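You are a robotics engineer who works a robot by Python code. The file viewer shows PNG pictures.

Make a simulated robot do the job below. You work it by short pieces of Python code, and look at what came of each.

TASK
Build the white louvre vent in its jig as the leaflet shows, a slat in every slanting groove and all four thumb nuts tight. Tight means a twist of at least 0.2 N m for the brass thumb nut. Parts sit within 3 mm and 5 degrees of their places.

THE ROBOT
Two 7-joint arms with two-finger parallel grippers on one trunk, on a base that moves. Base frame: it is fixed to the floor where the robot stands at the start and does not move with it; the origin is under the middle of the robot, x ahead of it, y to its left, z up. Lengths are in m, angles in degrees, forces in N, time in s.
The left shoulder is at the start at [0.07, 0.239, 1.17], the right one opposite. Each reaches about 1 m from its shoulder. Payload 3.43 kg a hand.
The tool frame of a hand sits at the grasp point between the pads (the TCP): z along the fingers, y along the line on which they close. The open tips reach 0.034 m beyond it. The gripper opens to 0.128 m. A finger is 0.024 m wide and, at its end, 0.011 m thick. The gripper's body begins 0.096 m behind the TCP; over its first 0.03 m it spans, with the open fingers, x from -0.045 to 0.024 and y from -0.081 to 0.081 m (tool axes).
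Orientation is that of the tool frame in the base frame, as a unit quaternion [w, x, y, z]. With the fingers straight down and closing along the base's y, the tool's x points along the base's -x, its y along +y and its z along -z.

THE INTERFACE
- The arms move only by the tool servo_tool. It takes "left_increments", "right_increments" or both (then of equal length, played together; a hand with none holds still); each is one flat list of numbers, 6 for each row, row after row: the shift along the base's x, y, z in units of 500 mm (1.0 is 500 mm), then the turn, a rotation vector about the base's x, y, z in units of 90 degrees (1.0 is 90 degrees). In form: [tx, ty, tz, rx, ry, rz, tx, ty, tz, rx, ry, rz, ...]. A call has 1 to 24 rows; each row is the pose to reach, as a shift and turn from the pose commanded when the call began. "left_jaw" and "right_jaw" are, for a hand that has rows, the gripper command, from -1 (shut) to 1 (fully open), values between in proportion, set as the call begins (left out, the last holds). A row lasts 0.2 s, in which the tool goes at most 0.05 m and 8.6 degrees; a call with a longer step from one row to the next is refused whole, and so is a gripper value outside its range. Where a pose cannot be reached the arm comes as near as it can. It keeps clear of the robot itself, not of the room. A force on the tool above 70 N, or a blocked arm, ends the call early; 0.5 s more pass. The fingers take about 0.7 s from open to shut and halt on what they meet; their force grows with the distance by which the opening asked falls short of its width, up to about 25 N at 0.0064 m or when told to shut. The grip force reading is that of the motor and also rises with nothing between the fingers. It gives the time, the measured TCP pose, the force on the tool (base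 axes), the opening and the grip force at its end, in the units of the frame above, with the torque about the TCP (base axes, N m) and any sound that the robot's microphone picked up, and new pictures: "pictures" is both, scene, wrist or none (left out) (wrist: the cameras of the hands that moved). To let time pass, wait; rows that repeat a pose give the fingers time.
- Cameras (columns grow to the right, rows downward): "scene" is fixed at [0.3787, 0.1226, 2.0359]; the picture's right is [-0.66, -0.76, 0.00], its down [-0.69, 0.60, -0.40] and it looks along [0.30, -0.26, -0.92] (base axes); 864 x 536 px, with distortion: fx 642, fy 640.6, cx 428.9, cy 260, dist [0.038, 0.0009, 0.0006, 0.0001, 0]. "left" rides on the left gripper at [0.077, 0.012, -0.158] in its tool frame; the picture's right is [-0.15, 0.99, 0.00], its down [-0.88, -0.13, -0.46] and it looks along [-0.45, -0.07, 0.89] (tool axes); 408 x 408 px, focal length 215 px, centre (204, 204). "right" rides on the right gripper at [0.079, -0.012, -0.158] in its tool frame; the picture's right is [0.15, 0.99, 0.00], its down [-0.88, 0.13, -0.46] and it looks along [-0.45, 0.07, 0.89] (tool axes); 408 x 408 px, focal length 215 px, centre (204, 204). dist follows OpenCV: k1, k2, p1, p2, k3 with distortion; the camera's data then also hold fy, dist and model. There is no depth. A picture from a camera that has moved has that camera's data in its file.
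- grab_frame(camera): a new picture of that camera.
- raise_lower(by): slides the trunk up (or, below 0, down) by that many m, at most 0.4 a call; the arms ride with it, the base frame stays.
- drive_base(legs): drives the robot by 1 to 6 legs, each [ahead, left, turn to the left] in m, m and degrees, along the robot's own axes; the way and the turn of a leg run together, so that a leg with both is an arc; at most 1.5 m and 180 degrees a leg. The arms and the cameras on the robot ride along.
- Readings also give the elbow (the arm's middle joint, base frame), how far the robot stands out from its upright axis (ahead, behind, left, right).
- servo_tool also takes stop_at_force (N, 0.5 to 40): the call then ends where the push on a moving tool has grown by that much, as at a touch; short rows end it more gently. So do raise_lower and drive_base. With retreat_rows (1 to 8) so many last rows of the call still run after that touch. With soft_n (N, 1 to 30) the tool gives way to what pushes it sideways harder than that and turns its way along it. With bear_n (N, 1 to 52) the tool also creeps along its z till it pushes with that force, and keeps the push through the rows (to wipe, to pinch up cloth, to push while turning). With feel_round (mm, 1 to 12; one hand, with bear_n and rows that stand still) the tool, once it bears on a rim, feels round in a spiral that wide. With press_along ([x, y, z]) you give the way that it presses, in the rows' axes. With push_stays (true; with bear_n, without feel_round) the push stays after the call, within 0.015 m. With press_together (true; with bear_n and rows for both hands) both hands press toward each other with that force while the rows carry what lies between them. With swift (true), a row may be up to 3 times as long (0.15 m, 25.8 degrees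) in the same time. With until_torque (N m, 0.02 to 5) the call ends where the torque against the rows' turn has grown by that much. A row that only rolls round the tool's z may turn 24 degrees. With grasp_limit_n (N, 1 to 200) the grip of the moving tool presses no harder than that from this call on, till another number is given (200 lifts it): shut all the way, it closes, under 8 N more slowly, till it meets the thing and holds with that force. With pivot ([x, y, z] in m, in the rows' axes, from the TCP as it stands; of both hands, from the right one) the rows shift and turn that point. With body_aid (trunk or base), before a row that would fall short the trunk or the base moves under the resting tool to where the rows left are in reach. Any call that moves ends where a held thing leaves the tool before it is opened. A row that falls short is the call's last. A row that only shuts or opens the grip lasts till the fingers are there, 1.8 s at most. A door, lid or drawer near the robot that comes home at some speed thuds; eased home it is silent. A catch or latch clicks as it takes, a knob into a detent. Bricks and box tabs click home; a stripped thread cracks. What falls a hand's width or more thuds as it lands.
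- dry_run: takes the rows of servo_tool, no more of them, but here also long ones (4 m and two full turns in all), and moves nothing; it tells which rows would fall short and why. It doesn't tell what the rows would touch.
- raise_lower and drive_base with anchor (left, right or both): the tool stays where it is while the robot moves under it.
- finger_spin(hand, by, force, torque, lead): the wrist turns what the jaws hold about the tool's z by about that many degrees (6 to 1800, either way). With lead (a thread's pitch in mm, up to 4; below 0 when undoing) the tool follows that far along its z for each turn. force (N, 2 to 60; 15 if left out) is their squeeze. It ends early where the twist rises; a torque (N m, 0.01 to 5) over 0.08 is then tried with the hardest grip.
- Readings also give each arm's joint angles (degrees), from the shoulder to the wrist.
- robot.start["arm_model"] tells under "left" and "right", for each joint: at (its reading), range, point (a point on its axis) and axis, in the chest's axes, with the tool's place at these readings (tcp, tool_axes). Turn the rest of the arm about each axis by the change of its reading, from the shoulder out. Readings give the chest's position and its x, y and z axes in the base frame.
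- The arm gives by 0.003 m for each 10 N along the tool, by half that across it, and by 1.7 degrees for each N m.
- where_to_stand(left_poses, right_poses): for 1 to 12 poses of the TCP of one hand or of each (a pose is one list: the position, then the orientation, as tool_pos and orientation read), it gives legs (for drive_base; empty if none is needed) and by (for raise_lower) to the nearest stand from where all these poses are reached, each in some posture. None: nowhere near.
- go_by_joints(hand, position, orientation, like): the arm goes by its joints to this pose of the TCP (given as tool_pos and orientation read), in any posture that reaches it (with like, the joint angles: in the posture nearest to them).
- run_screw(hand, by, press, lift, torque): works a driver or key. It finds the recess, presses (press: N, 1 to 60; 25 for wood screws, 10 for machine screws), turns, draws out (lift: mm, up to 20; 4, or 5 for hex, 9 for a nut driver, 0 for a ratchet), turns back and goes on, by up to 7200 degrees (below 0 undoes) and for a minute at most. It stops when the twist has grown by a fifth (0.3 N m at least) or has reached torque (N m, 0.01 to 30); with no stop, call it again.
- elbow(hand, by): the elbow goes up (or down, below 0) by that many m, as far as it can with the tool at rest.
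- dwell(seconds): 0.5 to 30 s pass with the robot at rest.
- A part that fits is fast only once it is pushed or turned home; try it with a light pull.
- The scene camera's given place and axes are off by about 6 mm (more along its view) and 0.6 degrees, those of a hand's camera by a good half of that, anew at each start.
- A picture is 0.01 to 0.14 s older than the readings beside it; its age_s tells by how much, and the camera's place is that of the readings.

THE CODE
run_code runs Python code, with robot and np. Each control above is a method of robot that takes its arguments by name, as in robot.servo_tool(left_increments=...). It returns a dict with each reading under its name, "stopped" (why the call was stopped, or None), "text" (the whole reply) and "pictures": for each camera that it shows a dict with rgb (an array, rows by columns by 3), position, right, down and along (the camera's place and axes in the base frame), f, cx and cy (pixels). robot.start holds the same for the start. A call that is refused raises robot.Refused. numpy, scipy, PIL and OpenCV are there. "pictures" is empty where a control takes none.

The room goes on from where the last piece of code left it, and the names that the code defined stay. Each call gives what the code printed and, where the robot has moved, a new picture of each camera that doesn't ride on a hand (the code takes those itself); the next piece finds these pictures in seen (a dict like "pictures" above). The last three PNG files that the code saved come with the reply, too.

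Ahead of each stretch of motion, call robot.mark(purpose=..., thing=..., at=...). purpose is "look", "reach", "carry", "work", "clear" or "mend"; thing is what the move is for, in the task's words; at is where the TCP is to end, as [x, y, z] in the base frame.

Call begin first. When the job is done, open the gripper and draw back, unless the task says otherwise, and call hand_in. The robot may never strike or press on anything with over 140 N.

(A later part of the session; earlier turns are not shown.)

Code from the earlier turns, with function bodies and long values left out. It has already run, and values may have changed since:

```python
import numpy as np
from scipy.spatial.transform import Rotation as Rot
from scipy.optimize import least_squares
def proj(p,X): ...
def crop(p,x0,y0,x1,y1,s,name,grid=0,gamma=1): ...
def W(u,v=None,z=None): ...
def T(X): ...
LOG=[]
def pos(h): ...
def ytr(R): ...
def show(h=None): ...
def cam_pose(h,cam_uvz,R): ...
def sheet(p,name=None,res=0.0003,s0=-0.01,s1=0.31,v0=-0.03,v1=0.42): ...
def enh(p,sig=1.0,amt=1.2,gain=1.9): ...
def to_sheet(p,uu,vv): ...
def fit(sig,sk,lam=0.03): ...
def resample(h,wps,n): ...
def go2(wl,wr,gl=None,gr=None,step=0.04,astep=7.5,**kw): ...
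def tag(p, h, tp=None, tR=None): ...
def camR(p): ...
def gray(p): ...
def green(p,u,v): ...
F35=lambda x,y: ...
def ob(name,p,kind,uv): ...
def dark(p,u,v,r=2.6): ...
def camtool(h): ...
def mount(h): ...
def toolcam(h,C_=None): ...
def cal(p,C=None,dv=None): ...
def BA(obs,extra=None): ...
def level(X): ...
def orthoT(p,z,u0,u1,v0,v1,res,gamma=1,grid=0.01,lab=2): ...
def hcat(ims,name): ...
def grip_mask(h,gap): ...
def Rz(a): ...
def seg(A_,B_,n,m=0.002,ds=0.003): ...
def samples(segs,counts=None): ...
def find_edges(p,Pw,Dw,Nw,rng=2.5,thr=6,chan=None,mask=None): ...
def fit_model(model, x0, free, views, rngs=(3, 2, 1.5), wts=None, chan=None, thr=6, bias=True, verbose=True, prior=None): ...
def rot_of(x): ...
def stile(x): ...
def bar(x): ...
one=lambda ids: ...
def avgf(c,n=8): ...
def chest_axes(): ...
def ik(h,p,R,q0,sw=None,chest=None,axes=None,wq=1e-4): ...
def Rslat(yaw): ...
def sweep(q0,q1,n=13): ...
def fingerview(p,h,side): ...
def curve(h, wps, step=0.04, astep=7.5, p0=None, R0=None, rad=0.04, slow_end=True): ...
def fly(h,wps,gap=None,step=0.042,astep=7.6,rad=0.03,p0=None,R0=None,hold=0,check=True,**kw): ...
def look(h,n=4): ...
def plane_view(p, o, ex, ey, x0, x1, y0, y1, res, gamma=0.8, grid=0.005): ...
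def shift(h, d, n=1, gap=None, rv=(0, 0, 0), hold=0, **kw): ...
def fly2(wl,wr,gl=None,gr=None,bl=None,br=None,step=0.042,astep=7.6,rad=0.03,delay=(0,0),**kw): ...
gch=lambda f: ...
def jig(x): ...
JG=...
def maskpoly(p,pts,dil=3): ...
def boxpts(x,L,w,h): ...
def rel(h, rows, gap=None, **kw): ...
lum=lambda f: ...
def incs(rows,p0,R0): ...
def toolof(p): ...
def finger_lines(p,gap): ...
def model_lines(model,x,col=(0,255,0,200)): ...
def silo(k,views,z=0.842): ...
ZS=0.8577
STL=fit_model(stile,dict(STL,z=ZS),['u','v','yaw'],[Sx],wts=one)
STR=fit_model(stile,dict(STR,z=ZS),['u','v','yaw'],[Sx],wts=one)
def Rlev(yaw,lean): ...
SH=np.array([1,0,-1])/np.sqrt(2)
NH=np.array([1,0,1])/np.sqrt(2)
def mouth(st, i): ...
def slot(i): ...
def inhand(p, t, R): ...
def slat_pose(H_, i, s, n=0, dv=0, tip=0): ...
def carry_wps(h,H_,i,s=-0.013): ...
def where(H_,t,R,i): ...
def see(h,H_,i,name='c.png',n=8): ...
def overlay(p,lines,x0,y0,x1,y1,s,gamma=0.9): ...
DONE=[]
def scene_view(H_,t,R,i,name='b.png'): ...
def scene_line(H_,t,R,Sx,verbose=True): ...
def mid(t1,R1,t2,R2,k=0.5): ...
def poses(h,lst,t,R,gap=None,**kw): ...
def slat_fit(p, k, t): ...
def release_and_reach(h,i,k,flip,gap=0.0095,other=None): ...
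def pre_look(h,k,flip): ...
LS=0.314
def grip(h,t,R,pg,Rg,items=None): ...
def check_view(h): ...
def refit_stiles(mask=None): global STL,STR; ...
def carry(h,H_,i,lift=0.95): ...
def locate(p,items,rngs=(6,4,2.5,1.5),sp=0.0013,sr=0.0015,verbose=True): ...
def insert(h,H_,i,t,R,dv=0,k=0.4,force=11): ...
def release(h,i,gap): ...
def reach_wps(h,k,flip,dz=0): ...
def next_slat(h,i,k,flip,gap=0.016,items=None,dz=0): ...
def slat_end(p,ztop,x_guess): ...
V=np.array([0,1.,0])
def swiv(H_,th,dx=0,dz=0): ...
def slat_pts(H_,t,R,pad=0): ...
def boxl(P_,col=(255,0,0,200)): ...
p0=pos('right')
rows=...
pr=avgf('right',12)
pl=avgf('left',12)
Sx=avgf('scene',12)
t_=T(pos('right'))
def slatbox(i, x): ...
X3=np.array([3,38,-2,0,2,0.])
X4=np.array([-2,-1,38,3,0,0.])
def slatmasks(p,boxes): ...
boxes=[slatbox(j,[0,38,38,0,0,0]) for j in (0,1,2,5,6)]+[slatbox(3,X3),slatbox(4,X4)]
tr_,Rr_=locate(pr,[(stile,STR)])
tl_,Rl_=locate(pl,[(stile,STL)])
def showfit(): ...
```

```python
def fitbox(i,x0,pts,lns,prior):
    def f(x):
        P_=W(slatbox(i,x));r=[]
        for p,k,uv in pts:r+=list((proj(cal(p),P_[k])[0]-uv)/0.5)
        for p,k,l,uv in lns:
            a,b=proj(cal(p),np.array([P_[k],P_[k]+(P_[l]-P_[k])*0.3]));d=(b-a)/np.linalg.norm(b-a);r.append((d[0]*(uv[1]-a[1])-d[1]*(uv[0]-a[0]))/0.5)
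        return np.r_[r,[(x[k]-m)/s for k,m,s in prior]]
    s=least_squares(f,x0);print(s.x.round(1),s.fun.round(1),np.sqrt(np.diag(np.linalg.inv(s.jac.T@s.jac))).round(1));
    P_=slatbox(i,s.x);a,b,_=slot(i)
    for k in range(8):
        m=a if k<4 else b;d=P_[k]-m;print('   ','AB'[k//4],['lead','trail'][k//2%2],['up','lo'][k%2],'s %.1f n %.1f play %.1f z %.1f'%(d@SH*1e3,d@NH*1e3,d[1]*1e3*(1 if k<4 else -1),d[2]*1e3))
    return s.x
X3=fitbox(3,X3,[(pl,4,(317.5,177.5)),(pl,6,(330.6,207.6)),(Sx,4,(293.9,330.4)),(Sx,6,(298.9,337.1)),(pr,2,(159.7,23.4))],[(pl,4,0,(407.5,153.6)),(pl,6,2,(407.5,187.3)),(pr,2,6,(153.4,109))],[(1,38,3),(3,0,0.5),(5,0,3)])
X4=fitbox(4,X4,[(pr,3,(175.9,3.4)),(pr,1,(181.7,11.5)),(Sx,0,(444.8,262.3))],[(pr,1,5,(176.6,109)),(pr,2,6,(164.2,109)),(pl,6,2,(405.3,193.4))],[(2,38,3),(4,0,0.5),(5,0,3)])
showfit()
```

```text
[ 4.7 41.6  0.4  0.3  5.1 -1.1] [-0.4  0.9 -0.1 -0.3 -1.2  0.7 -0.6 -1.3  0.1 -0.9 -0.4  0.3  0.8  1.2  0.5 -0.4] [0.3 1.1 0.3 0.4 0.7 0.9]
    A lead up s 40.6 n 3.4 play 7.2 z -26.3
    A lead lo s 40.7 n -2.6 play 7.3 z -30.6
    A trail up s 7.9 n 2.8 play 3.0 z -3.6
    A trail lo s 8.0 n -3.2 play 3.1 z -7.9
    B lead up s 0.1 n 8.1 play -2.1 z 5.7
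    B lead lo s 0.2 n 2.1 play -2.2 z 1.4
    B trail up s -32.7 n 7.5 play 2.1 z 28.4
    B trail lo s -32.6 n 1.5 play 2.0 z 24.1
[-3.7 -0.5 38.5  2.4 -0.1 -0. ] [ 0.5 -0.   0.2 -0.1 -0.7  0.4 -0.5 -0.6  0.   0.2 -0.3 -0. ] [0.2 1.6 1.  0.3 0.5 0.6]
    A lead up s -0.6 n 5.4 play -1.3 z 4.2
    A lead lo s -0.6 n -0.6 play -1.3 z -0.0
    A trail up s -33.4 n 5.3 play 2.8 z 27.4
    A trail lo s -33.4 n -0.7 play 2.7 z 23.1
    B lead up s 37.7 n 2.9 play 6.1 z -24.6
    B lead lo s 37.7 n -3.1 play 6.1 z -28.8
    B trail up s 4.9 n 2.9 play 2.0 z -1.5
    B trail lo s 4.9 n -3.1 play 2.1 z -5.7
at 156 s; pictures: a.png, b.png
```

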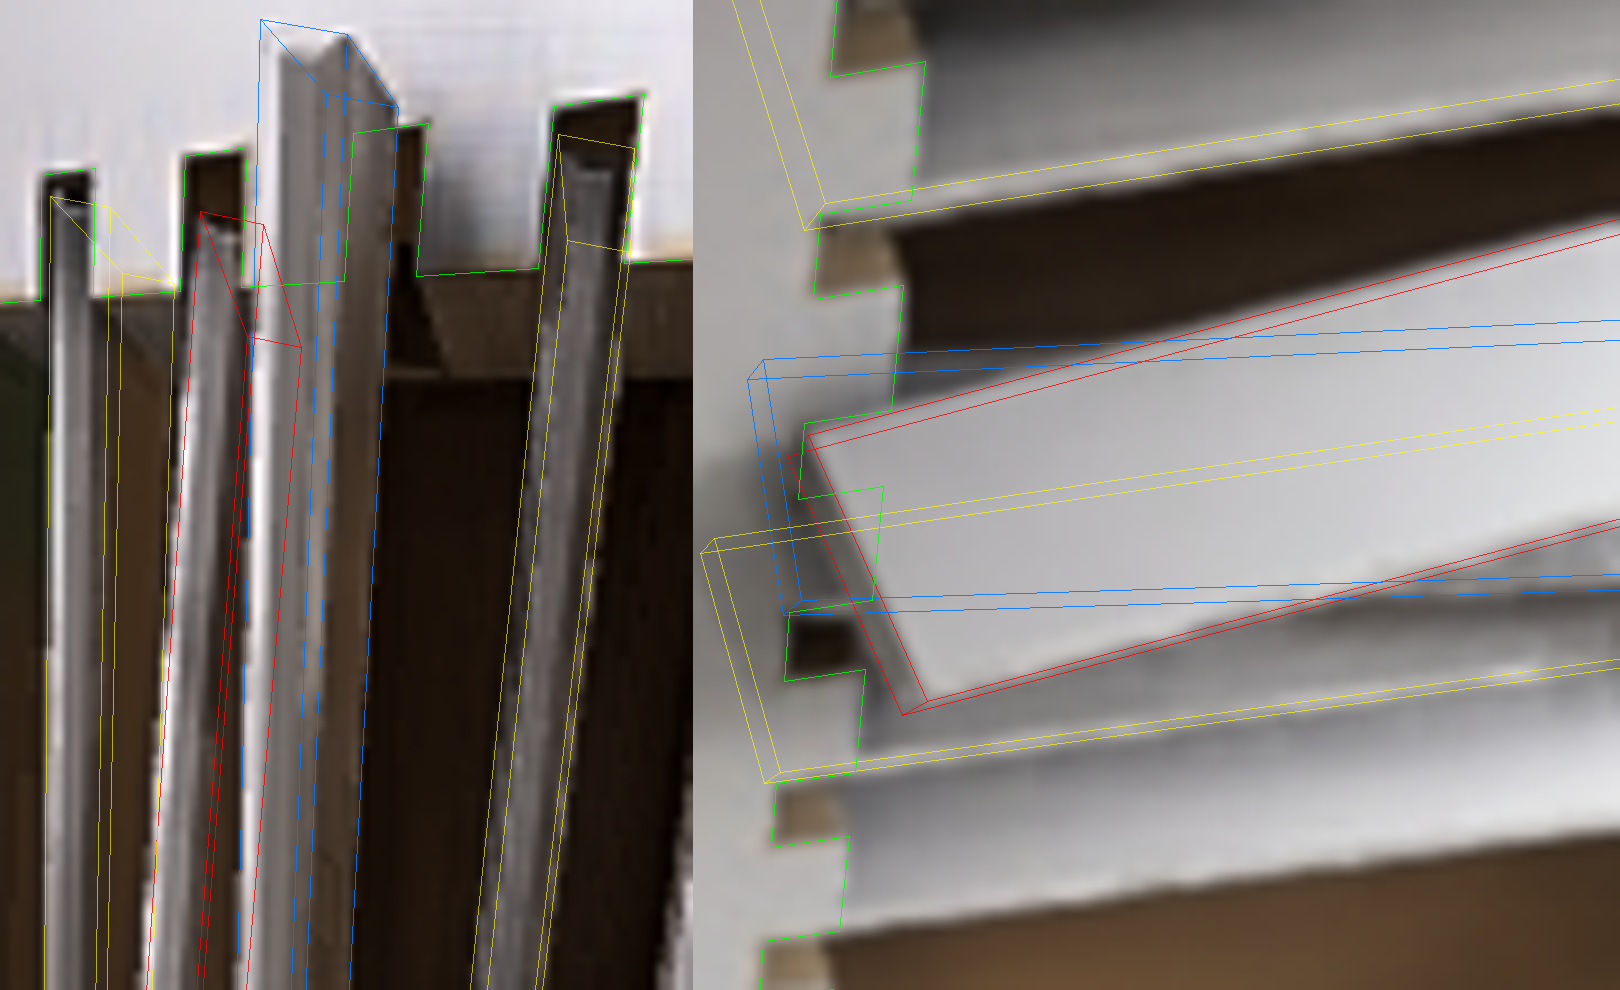

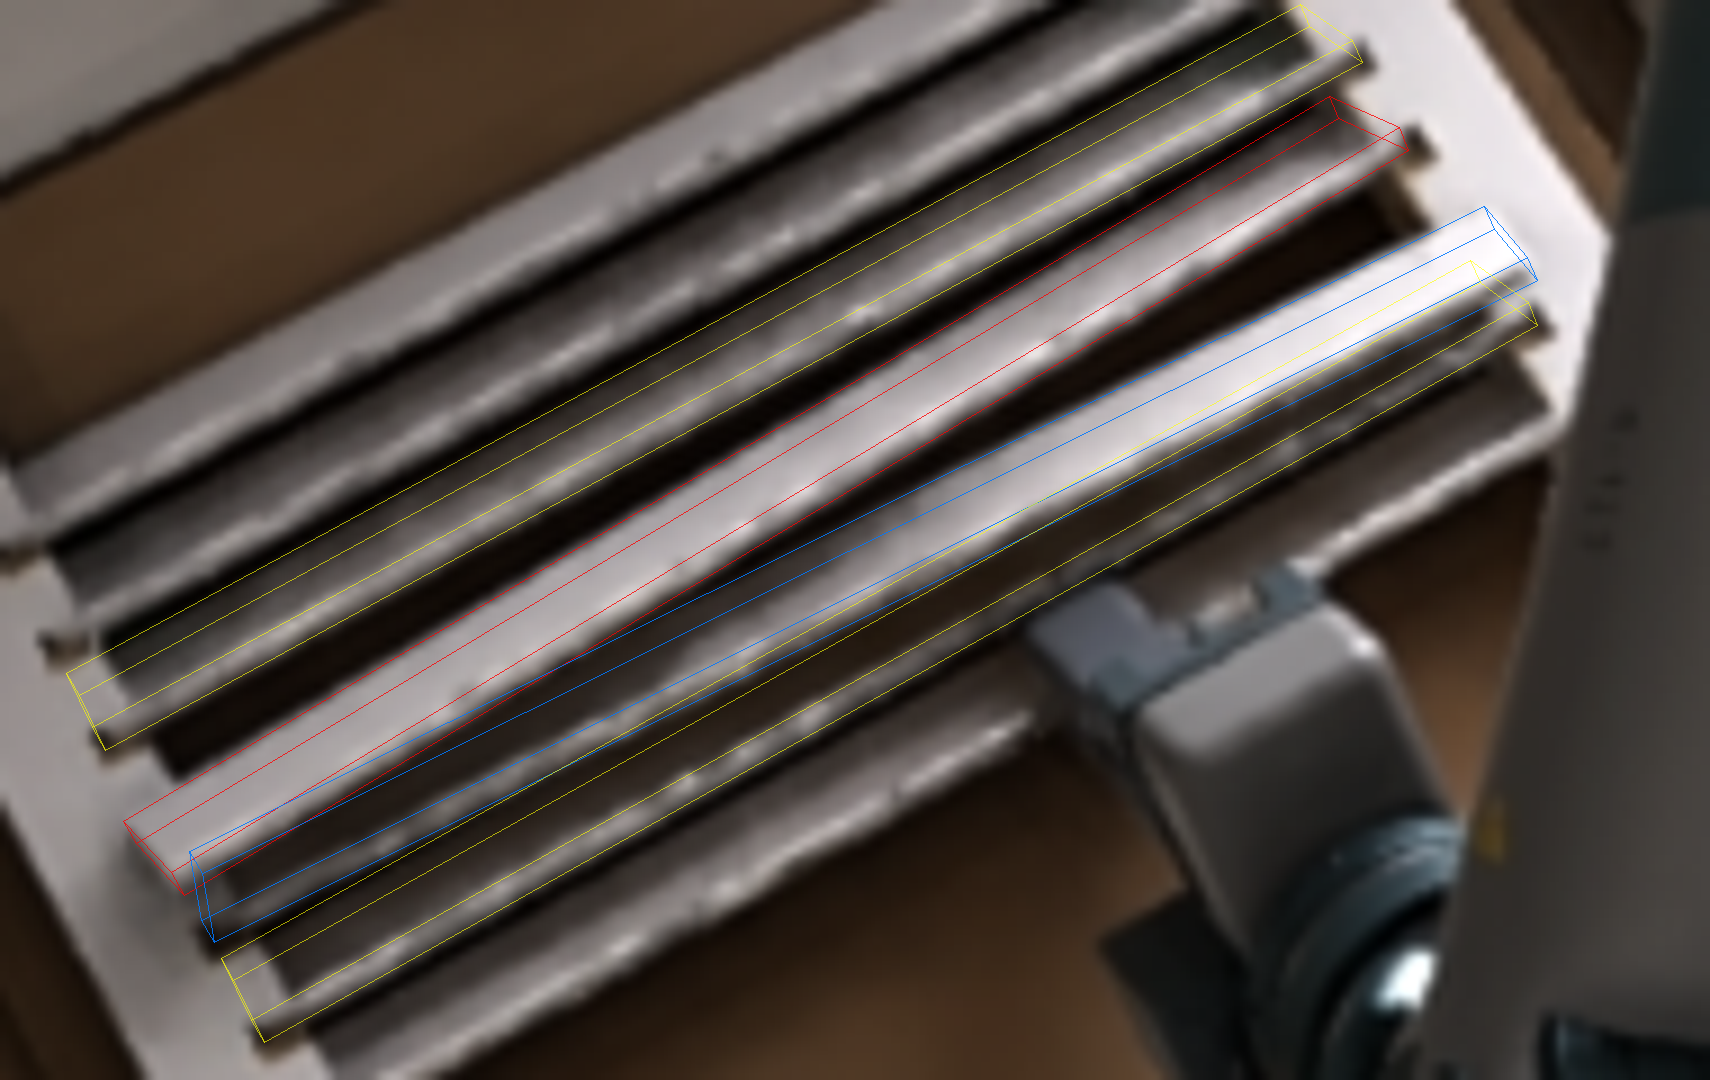

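```python
def tipat(i,v,s,n):
    # TCP (bench frame) for the finger tips at (s,n) of slot i, at v
    a,b,_=slot(i);m=a+(b-a)*(v-a[1])/(b[1]-a[1]);return m+(s-0.034)*SH+n*NH
RP=Rlev(slot(4)[2],45)
robot.mark(purpose='clear',thing='slat 7',at=list(W(tipat(6,0.02,-0.008,0))))
shift('right',-0.0008*SH,gap=0.0105);DONE.append(6);show('right')
pr=avgf('right',8);slatmasks(pr,[slatbox(j,[0,38,38,0,0,0]) for j in (0,1,2,5,6)]+[slatbox(3,X3),slatbox(4,X4)])
tr_,Rr_=locate(pr,[(stile,STR)]);print(T(tr_),ytr(Rr_),'tip s,n',(T(tr_)-slot(6)[0])@SH+0.034,(T(tr_)-slot(6)[0])@NH)
overlay(pr,[],130,0,280,240,4.5,1.1).save('a.png')
```

```text
right uvz [0.7023 0.0221 0.8699] yaw,tilt,roll [89.7  45.24  0.05] F [-1.1 -0.4  2. ] M [-0.04 -0.07 -0.01] gap 0.0114 g 0.2 
   q [95.4, -3.9, -117.9, 128.1, 44.8, -98.2, 49.3] elbow [ 0.717 -0.221  1.188]
t 157.6 stopped None chest [ 0.225 -0.038  1.164]
view shift mm [-2.1 -0.6  0. ] deg [-0.02  0.16 -0.  ] bias -0.03 n [37] med 0.14
[0.700793   0.02064377 0.86852759] [89.82 45.06  0.29] tip s,n 0.019133804614996027 0.00044632780400542343
at 158 s; pictures: scene, a.png
```

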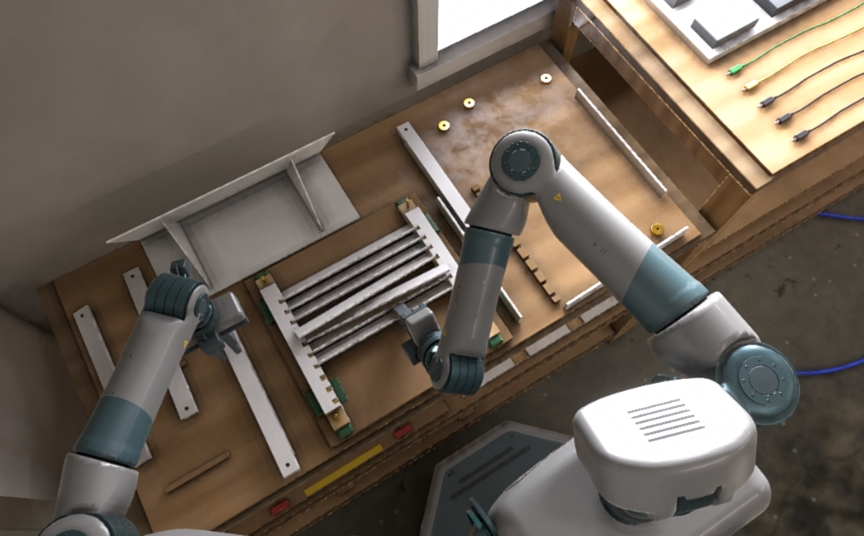

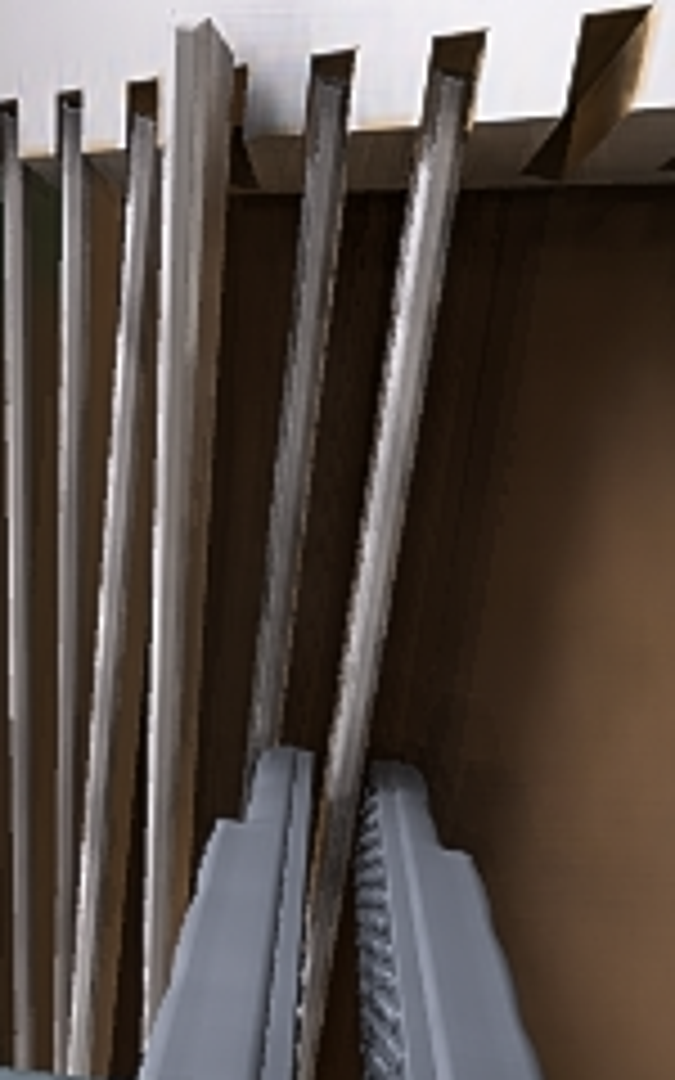

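```python
robot.mark(purpose='mend',thing='raised right end of slat 5',at=list(W(tipat(4,-0.07,-0.021,0.002))))
fly('right',[(tipat(6,0.0206,-0.008,0.0004),RP),(tipat(4,-0.07,-0.046,0.002),RP),(tipat(4,-0.07,-0.035,0.002),RP)],p0=tr_,R0=Rr_,rad=0.008);show('right')
def seeR(boxes,name='a.png',box=(130,40,280,240)):
    p=avgf('right',8);slatmasks(p,boxes);t,R=locate(p,[(stile,STR)]);print(T(t),ytr(R))
    L=sum([boxl(b,(255,0,0,120)) for b in boxes[-2:]],[])
    hcat([overlay(p,L+model_lines(stile,STR),*box,4.5,1.1),overlay(p,[],*box,4.5,1.1)],name);return p,t,R
def seated(js): return [slatbox(j,[0,38,38,0,0,0]) for j in js]
pr,tr_,Rr_=seeR(seated((0,1,2,5,6))+[slatbox(3,X3),slatbox(4,X4)])
print('tip s,n',(T(tr_)-slot(4)[0])@SH+0.034,(T(tr_)-slot(4)[0])@NH)
Sx=avgf('scene',6);orthoT(Sx,ZS,0.58,0.94,-0.14,0.25,0.0005,0.9,0.1,1).save('c.png')
```

```text
>> ["right joints allow a turn about the tool's z of: [150.0, -130.0]"]
right uvz [ 0.7102 -0.0667  0.9073] yaw,tilt,roll [89.81 44.23  0.45] F [-9.   6.3 -0.9] M [ 0.25  0.44 -0.09] gap 0.0125 g 9.9 
   q [100.7, 9.5, -118.7, 139.5, 43.5, -95.8, 46.9] elbow [ 0.713 -0.322  1.226]
t 159.4 stopped None chest [ 0.224 -0.036  1.165]
view shift mm [-4.   0.1 -3. ] deg [ 0.33 -2.04 -0.08] bias 0.05 n [36] med 0.67
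[ 0.71127412 -0.06667253  0.91023383] [89.72 46.17  0.81]
tip s,n -0.038232910792751984 0.002061141423533
at 159 s; pictures: scene, a.png, c.png
```

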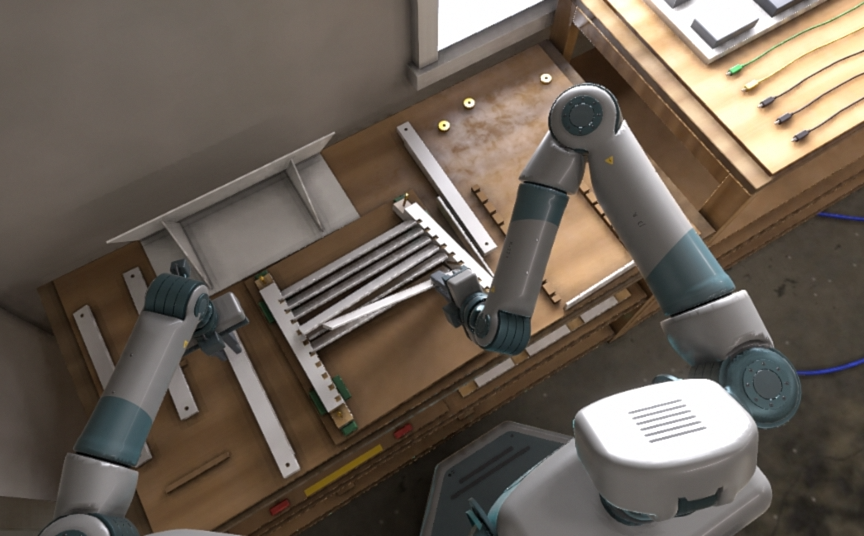

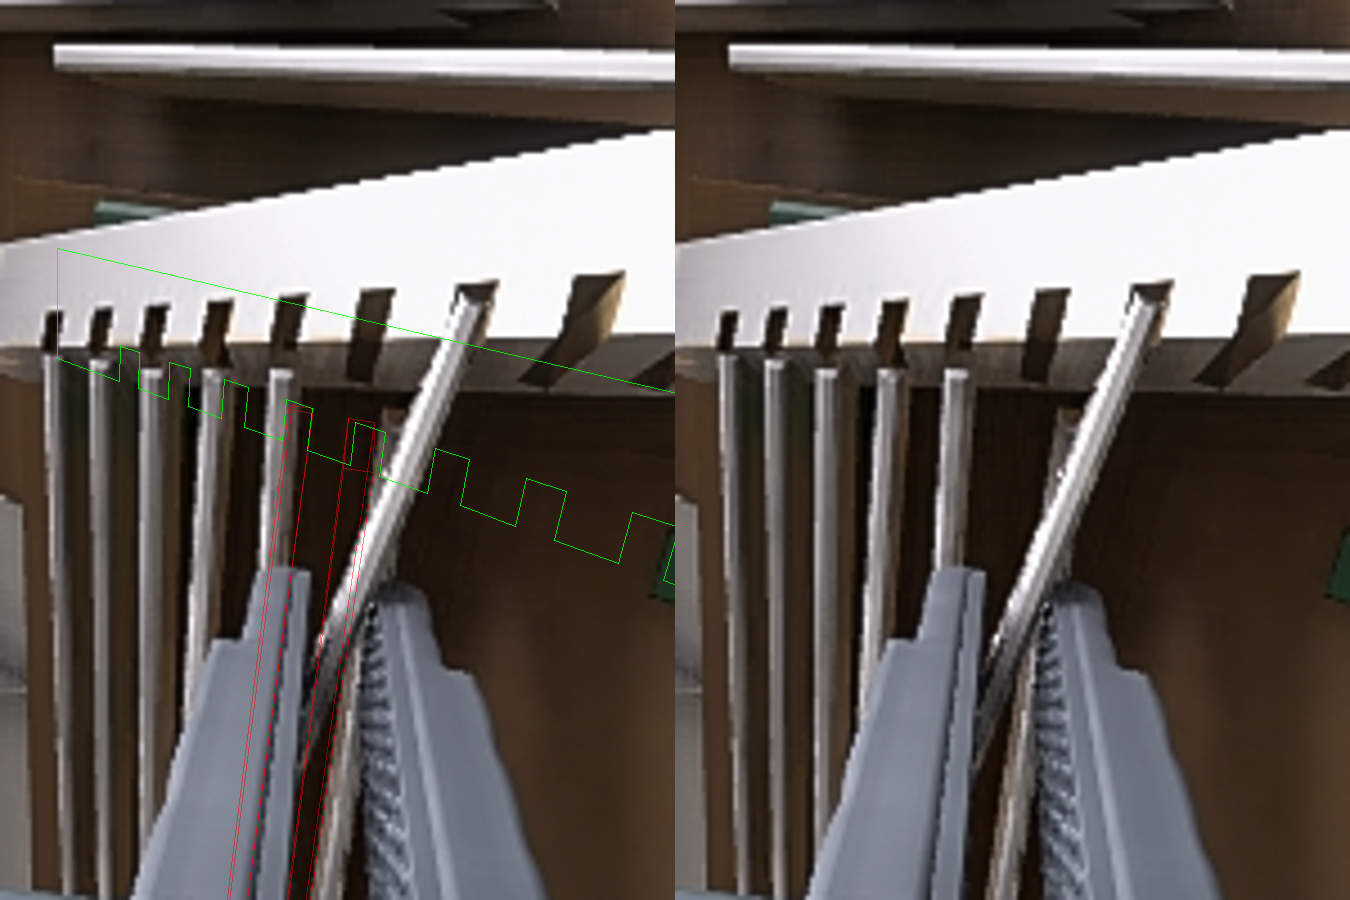

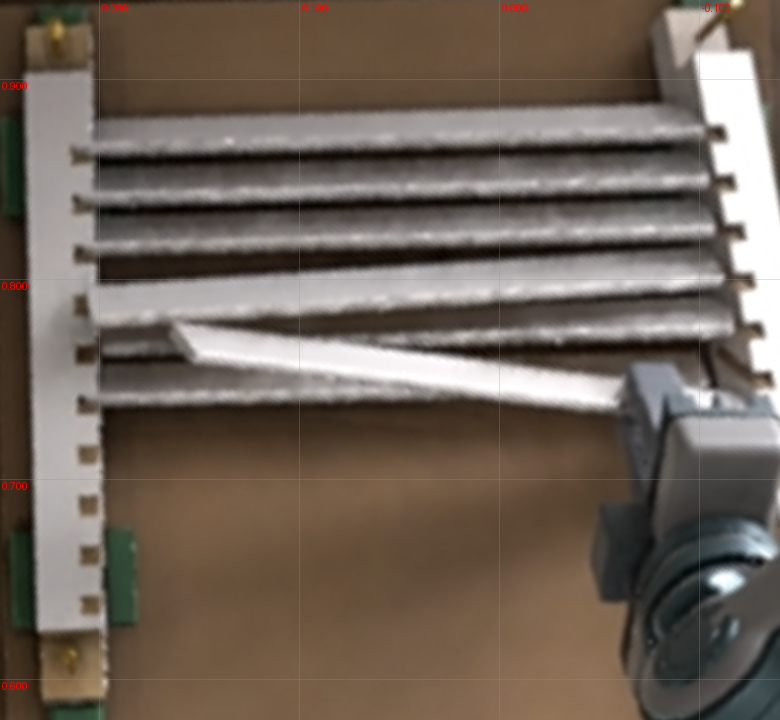

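```python
pr=avgf('right',10); pl=avgf('left',10); Sx=avgf('scene',12)
crop(Sx,240,175,540,445,5,'a.png',20,1.0)
overlay(pr,[],0,0,408,300,4.4,1.0).save('b.png')
overlay(pl,[],250,0,408,280,4.5,1.0).save('c.png')
print(LOG[-1][1])
```

```text
clock: 159.4
left_tool_pos: [0.8545, 0.1919, 0.919]
left_orientation: [-0.002, 0.995, -0.095, 0.0]
left_contact_force: [-0.3, 0.8, -0.2]
left_moment: [-0.02, 0.0, 0.0]
left_finger_gap: 0.016
left_grasp_force: 0.0
left_joint angles: [91.4, 57.5, -92.9, 103.0, -90.0, 88.4, 44.1]
left_elbow: [0.6315, 0.4439, 1.1733]
right_tool_pos: [0.6888, -0.1854, 0.9073]
right_orientation: [0.246, -0.595, 0.71, -0.285]
right_contact_force: [-7.8, 7.7, -0.9]
right_moment: [0.32, 0.39, -0.09]
right_finger_gap: 0.0125
right_grasp_force: 9.9
right_joint angles: [100.7, 9.5, -118.7, 139.5, 43.5, -95.8, 46.9]
right_elbow: [0.6485, -0.4377, 1.2262]
right joints allow a turn about the tool's z of: [150.0, -130.0]
trunk travel left (down, up): [-0.644, 0.296]
robot x, y, heading: [0.2129, -0.0745, -9.6]
stands out: [0.691, 0.299, 0.661, 0.367]
chest position: [0.2147, -0.0734, 1.1653]
chest axes: [[0.9862, -0.1658, -0.0029], [0.1658, 0.9862, -0.0023], [0.0033, 0.0017, 1.0]]
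at 159 s; pictures: a.png, b.png, c.png
```

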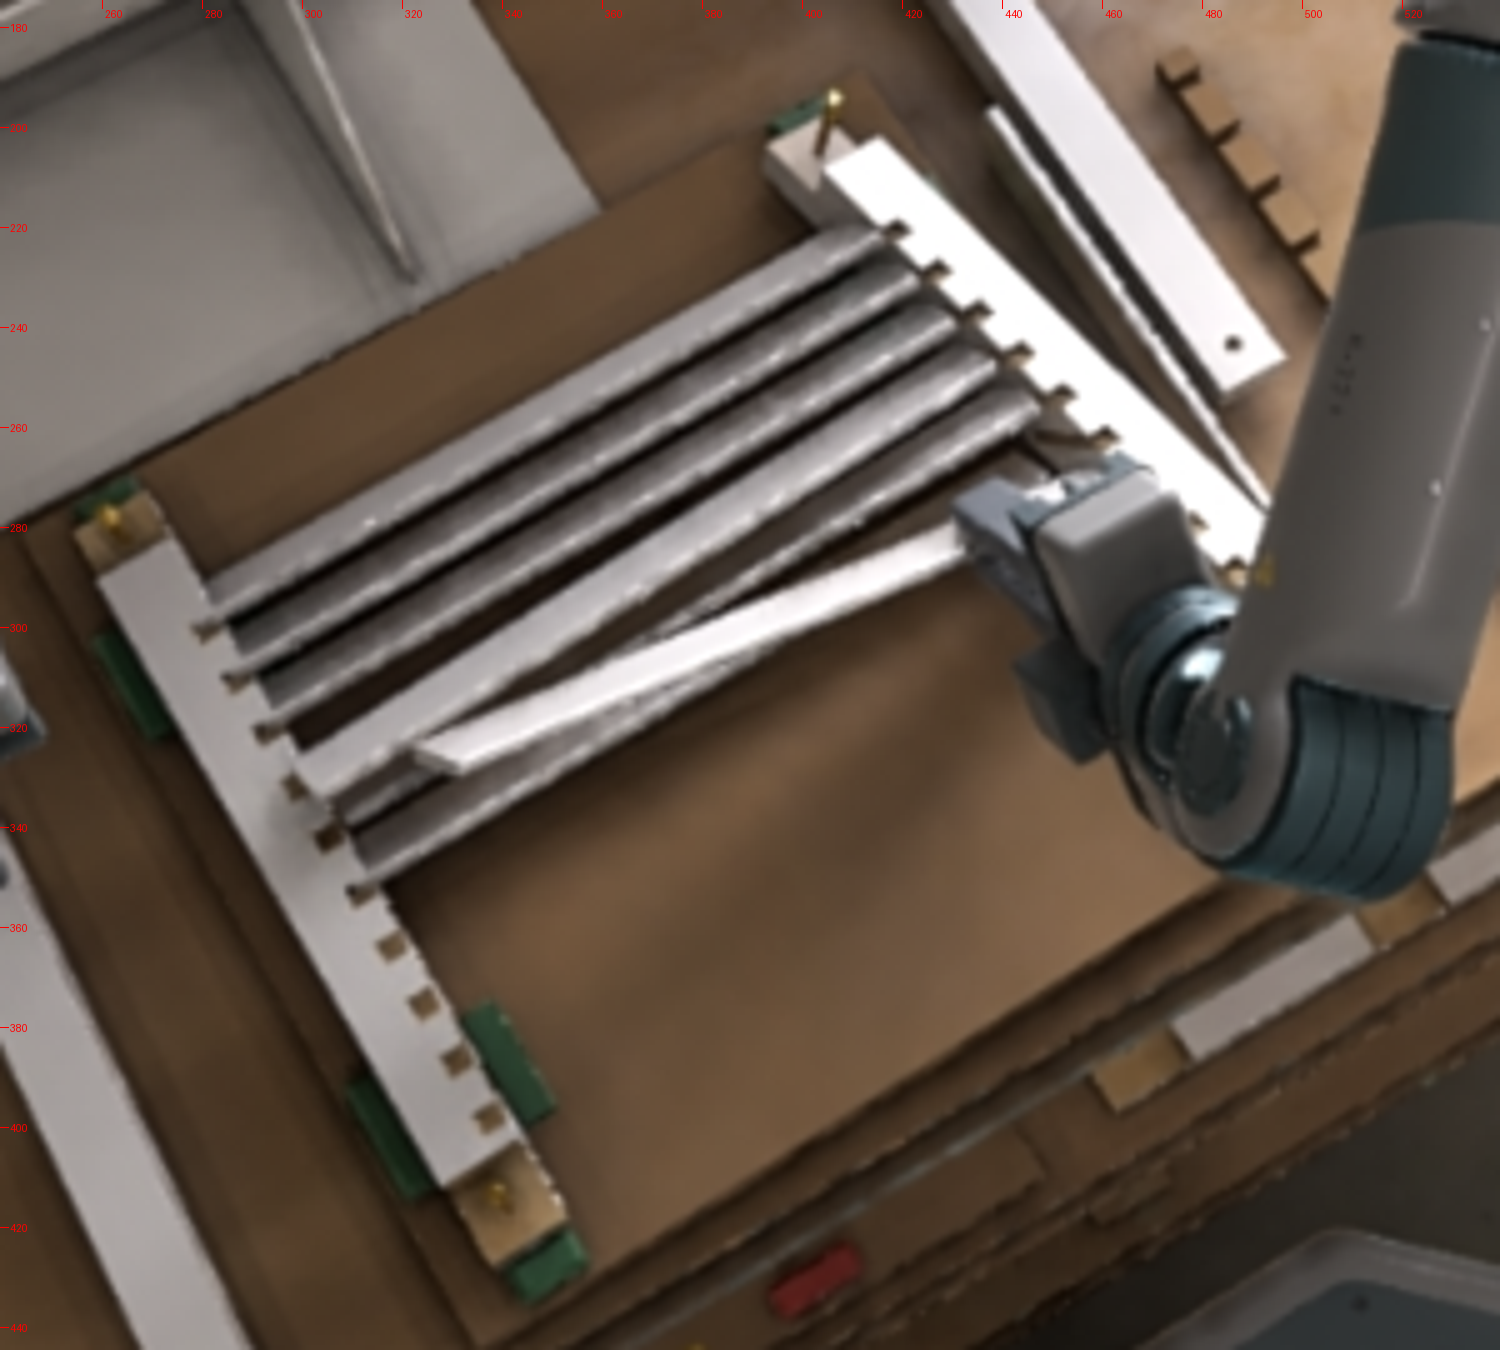

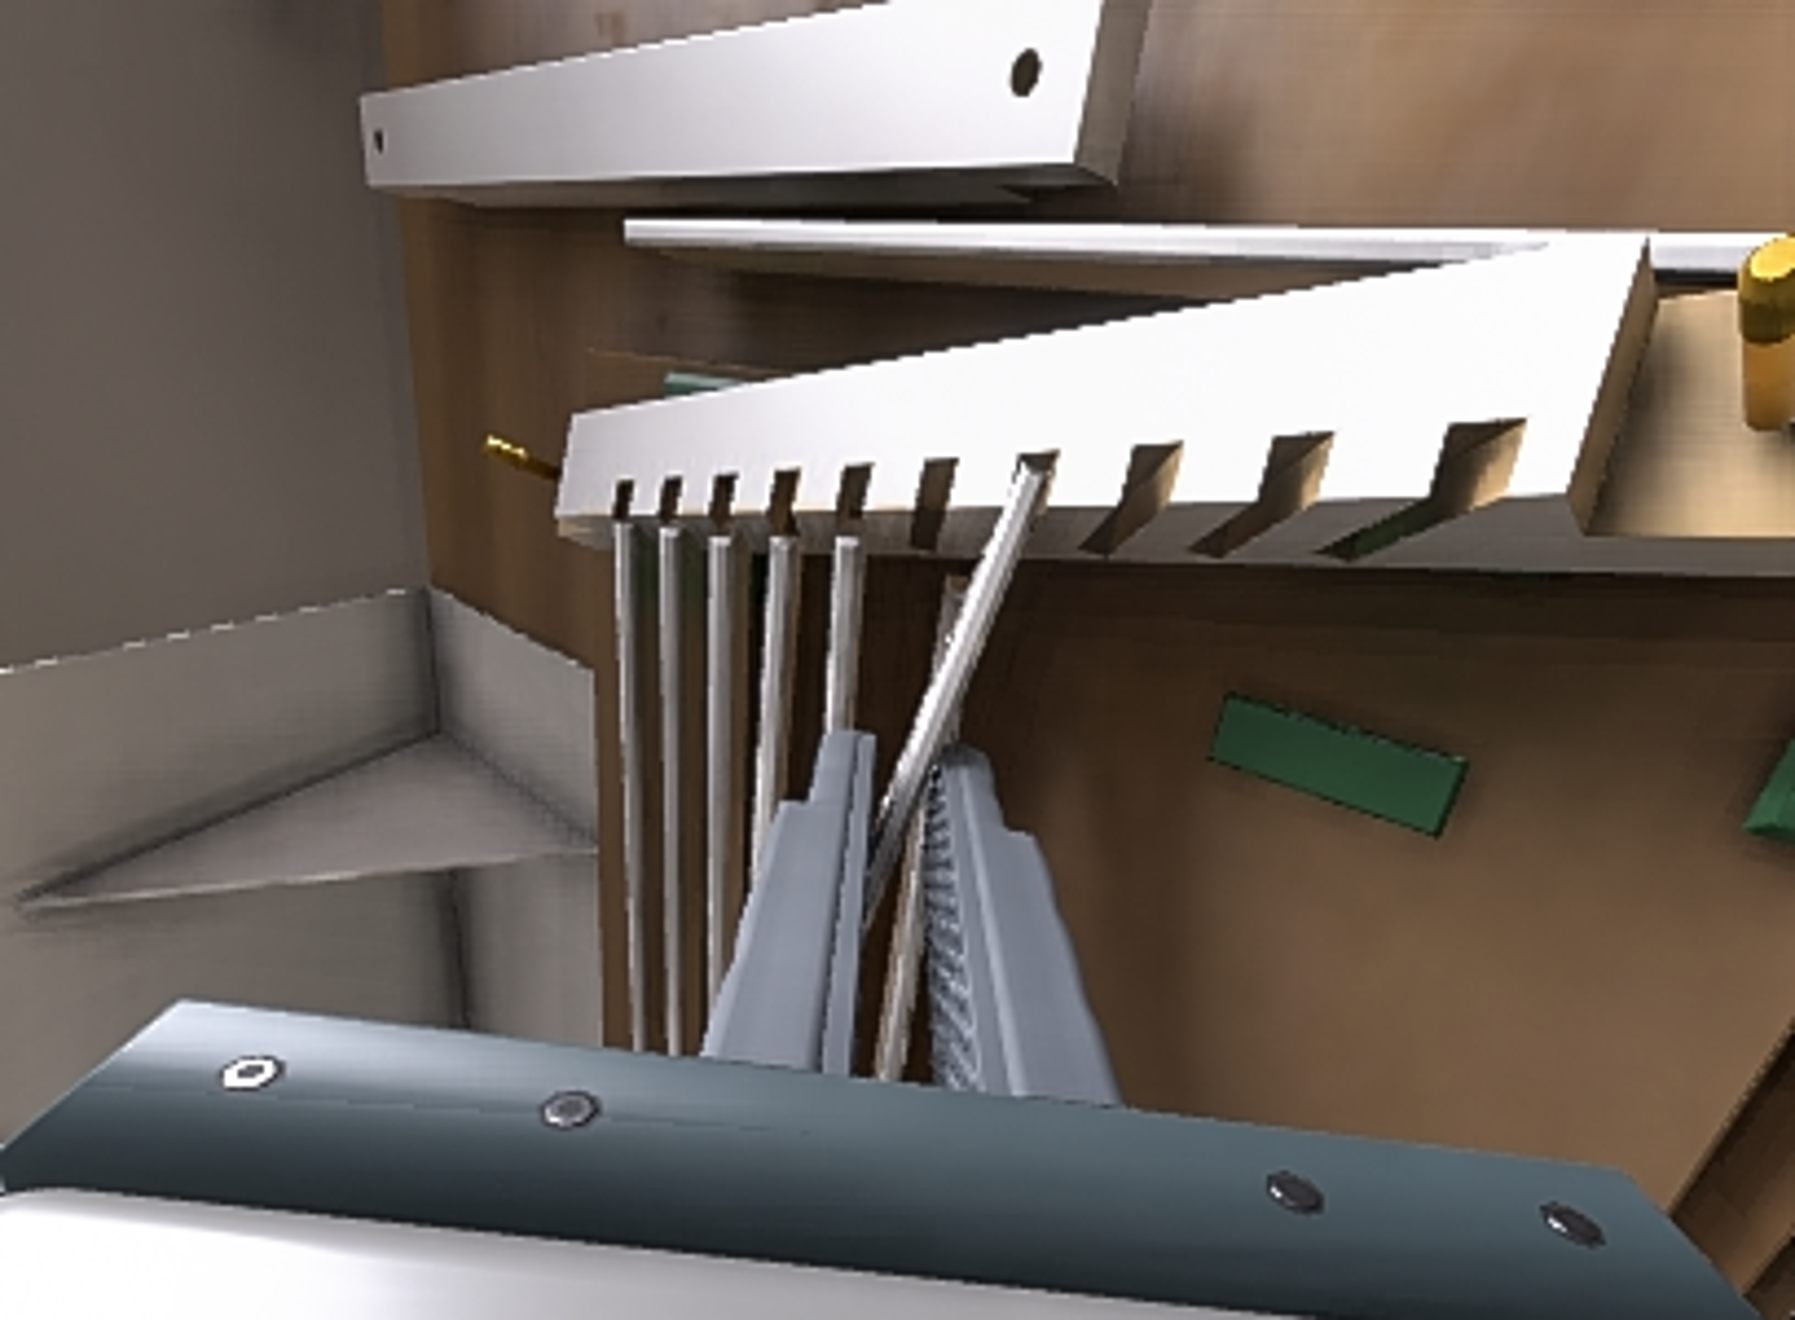

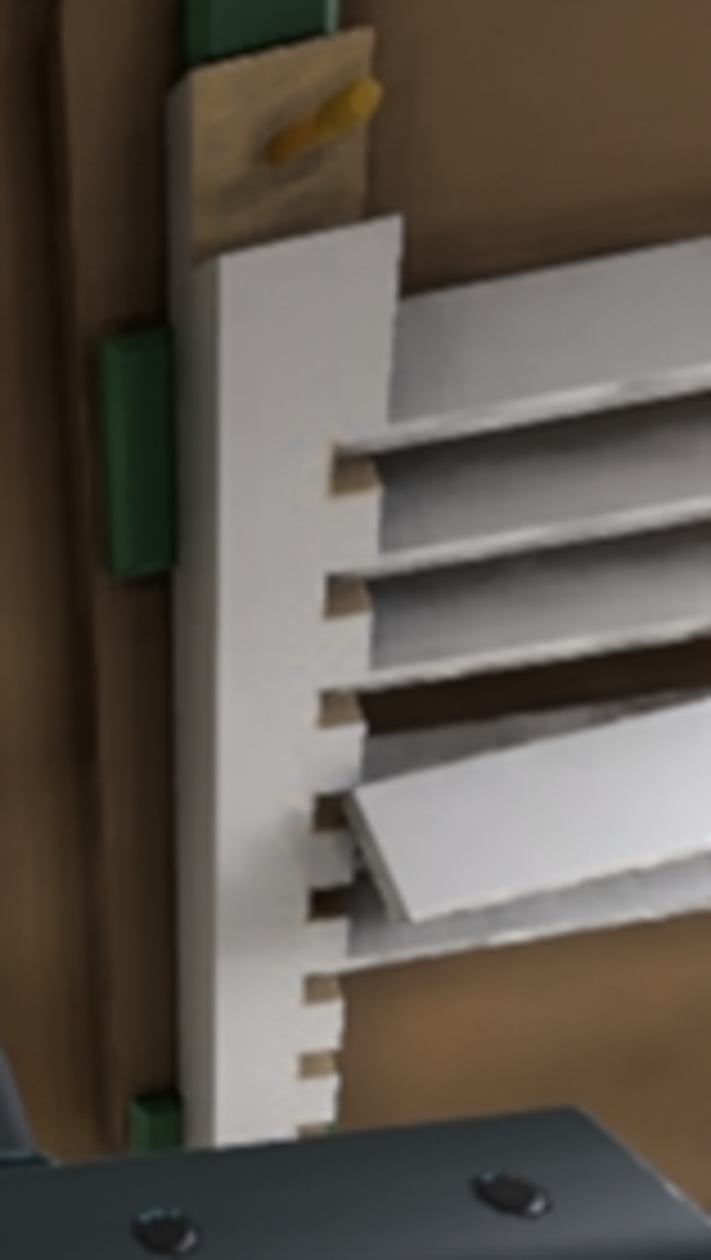

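```python
print(JG)
def stile_pt(x,loc):
    return np.array([x['u'],x['v'],x['z']])+np.array(loc)@rot_of(x).T
def notch_pts(x,i):
    c=x['n0']+(i-4.5)*x['pit'];e,s=x['e'],x['s']
    return np.array([(e*(c-x['m']/2),s*0.006,0),(e*(c+x['m']/2),s*0.006,0),(e*(c-x['m']/2),s*0.016,0),(e*(c+x['m']/2),s*0.016,0)])
print(stile_pt(STR,notch_pts(STR,9)))
```

```text
{'u': np.float64(0.7620027277162627), 'v': np.float64(0.05651573127205681), 'z': np.float64(0.827004187073777), 'yaw': np.float64(-0.10462124368682767), 'du': np.float64(0.10498255895137185), 'dv': np.float64(0.1400726317182792), 'bl': np.float64(0.049364685187365906), 'bw': np.float64(0.015030168253792503)}
[[ 0.64103388 -0.10190673  0.8577    ]
 [ 0.63123389 -0.10189697  0.8577    ]
 [ 0.64104384 -0.09190673  0.8577    ]
 [ 0.63124385 -0.09189698  0.8577    ]]
at 159 s; pictures: none, as the robot has not moved
```

```python
x=dict(STR,pitch=0,roll=0)
c_=lambda X,Y:(X/4.4-.5,Y/4.4-.5);s_=lambda X,Y:(240+X/5-.5,175+Y/5-.5)
obs=[]
for i,px in {9:[(1450,424),(1527,418),(1433,506),(1505,500)],8:[(1274,438),(1335,432),(1259,509),(1318,505)],7:[(1133,447),(1184,441),(1120,513),(1168,510)],0:[(618,481),(633,480),(614,518),(629,518)]}.items():
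    for l,q in zip(notch_pts(x,i),px):obs.append((pr,l,c_(*q)))
L_=0.139
obs+=[(pr,(-L_,0.016,0),c_(572,413)),(pr,(-L_,-0.016,0),c_(558,518)),(pr,(L_,0.016,0),c_(1647,236)),(pr,(L_,-0.016,0),c_(1568,495)),(Sx,(-L_,0.016,0),s_(881,137)),(Sx,(-L_,-0.016,0),s_(823,166)),(Sx,notch_pts(x,0).mean(0),s_(897,229)),(Sx,notch_pts(x,5).mean(0),s_(1105,437))]
ks=['u','v','z','yaw','pitch','roll']
def f(a):
    y=dict(x,**dict(zip(ks,a)));return np.concatenate([proj(cal(p),W(stile_pt(y,l)))[0]-q for p,l,q in obs])
s=least_squares(f,[0.76,-0.13,0.88,188,-5,0],x_scale=[.001]*3+[.3]*3);print(s.x.round(4),s.fun.round(1))
SX=dict(x,**dict(zip(ks,s.x)))
def stile_box(x):
    L=[]
    for (l,z0,z1) in((0.139,-0.032,0),(0.171,-0.032,-0.016)):
        P_=W(stile_pt(x,[(a*l,b*0.016,z) for z in(z0,z1) for a,b in((1,1),(1,-1),(-1,-1),(-1,1))]))
        L+=[(P_[[0,1,2,3,0]],(0,255,255,150)),(P_[[4,5,6,7,4]],(0,255,255,150))]+[(P_[[k,k+4]],(0,255,255,150)) for k in range(4)]
    return L
for nm,l in(('far end inner bottom',(-0.171,-0.016,-0.032)),('far end outer bottom',(-0.171,0.016,-0.032)),('near end inner bottom',(0.171,-0.016,-0.032)),('near end outer bottom',(0.171,0.016,-0.032))):print(nm,stile_pt(SX,l).round(4))
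for i in range(10):print(i,stile_pt(SX,notch_pts(x,i)[:2].mean(0)).round(4),mouth(STR,i).round(4))
overlay(pr,model_lines(stile,SX)+stile_box(SX)+stile_box(STR),100,30,408,230,6,1.0).save('a.png')
overlay(Sx,model_lines(stile,SX)+stile_box(SX)+model_lines(stile,STL)+model_lines(stile,STR,(255,0,0,100)),240,175,540,445,5,1.0).save('b.png')
```

```text
[  0.7757  -0.1333   0.8685 189.8127  -1.3532 -16.813 ] [-0.5  0.8  0.5  0.9 -1.5 -0.9  0.2  0.1 -0.1  0.2  0.5  0.6 -0.6 -0.9  0.1 -0.2  0.2  0.2  0.3  0.8 -0.  -1.2  0.5 -0.8  0.2  0.2  0.7  0.2 -0.2 -0.3  0.3
 -0.4 -0.1  0.2 -0.5 -0.   1.  -1.1  0.1  1.  -1.  -0.8 -0.9 -0.1 -0.7 -0.5 -0.9 -0.6]
far end inner bottom [ 0.939  -0.0789  0.8387]
far end outer bottom [ 0.9442 -0.1091  0.8294]
near end inner bottom [ 0.6025 -0.1395  0.8464]
near end outer bottom [ 0.6077 -0.1697  0.8371]
0 [ 0.8707 -0.1103  0.8681] [ 0.8607 -0.1021  0.8577]
1 [ 0.8462 -0.1147  0.8686] [ 0.8357 -0.1021  0.8577]
2 [ 0.8216 -0.1192  0.8692] [ 0.8108 -0.1021  0.8577]
3 [ 0.7971 -0.1236  0.8697] [ 0.7858 -0.1021  0.8577]
4 [ 0.7725 -0.128   0.8703] [ 0.7609 -0.102   0.8577]
5 [ 0.748  -0.1324  0.8709] [ 0.7359 -0.102   0.8577]
6 [ 0.7234 -0.1368  0.8714] [ 0.711  -0.102   0.8577]
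7 [ 0.6989 -0.1413  0.872 ] [ 0.686  -0.102   0.8577]
8 [ 0.6743 -0.1457  0.8726] [ 0.6611 -0.1019  0.8577]
9 [ 0.6498 -0.1501  0.8731] [ 0.6361 -0.1019  0.8577]
at 159 s; pictures: a.png, b.png
```

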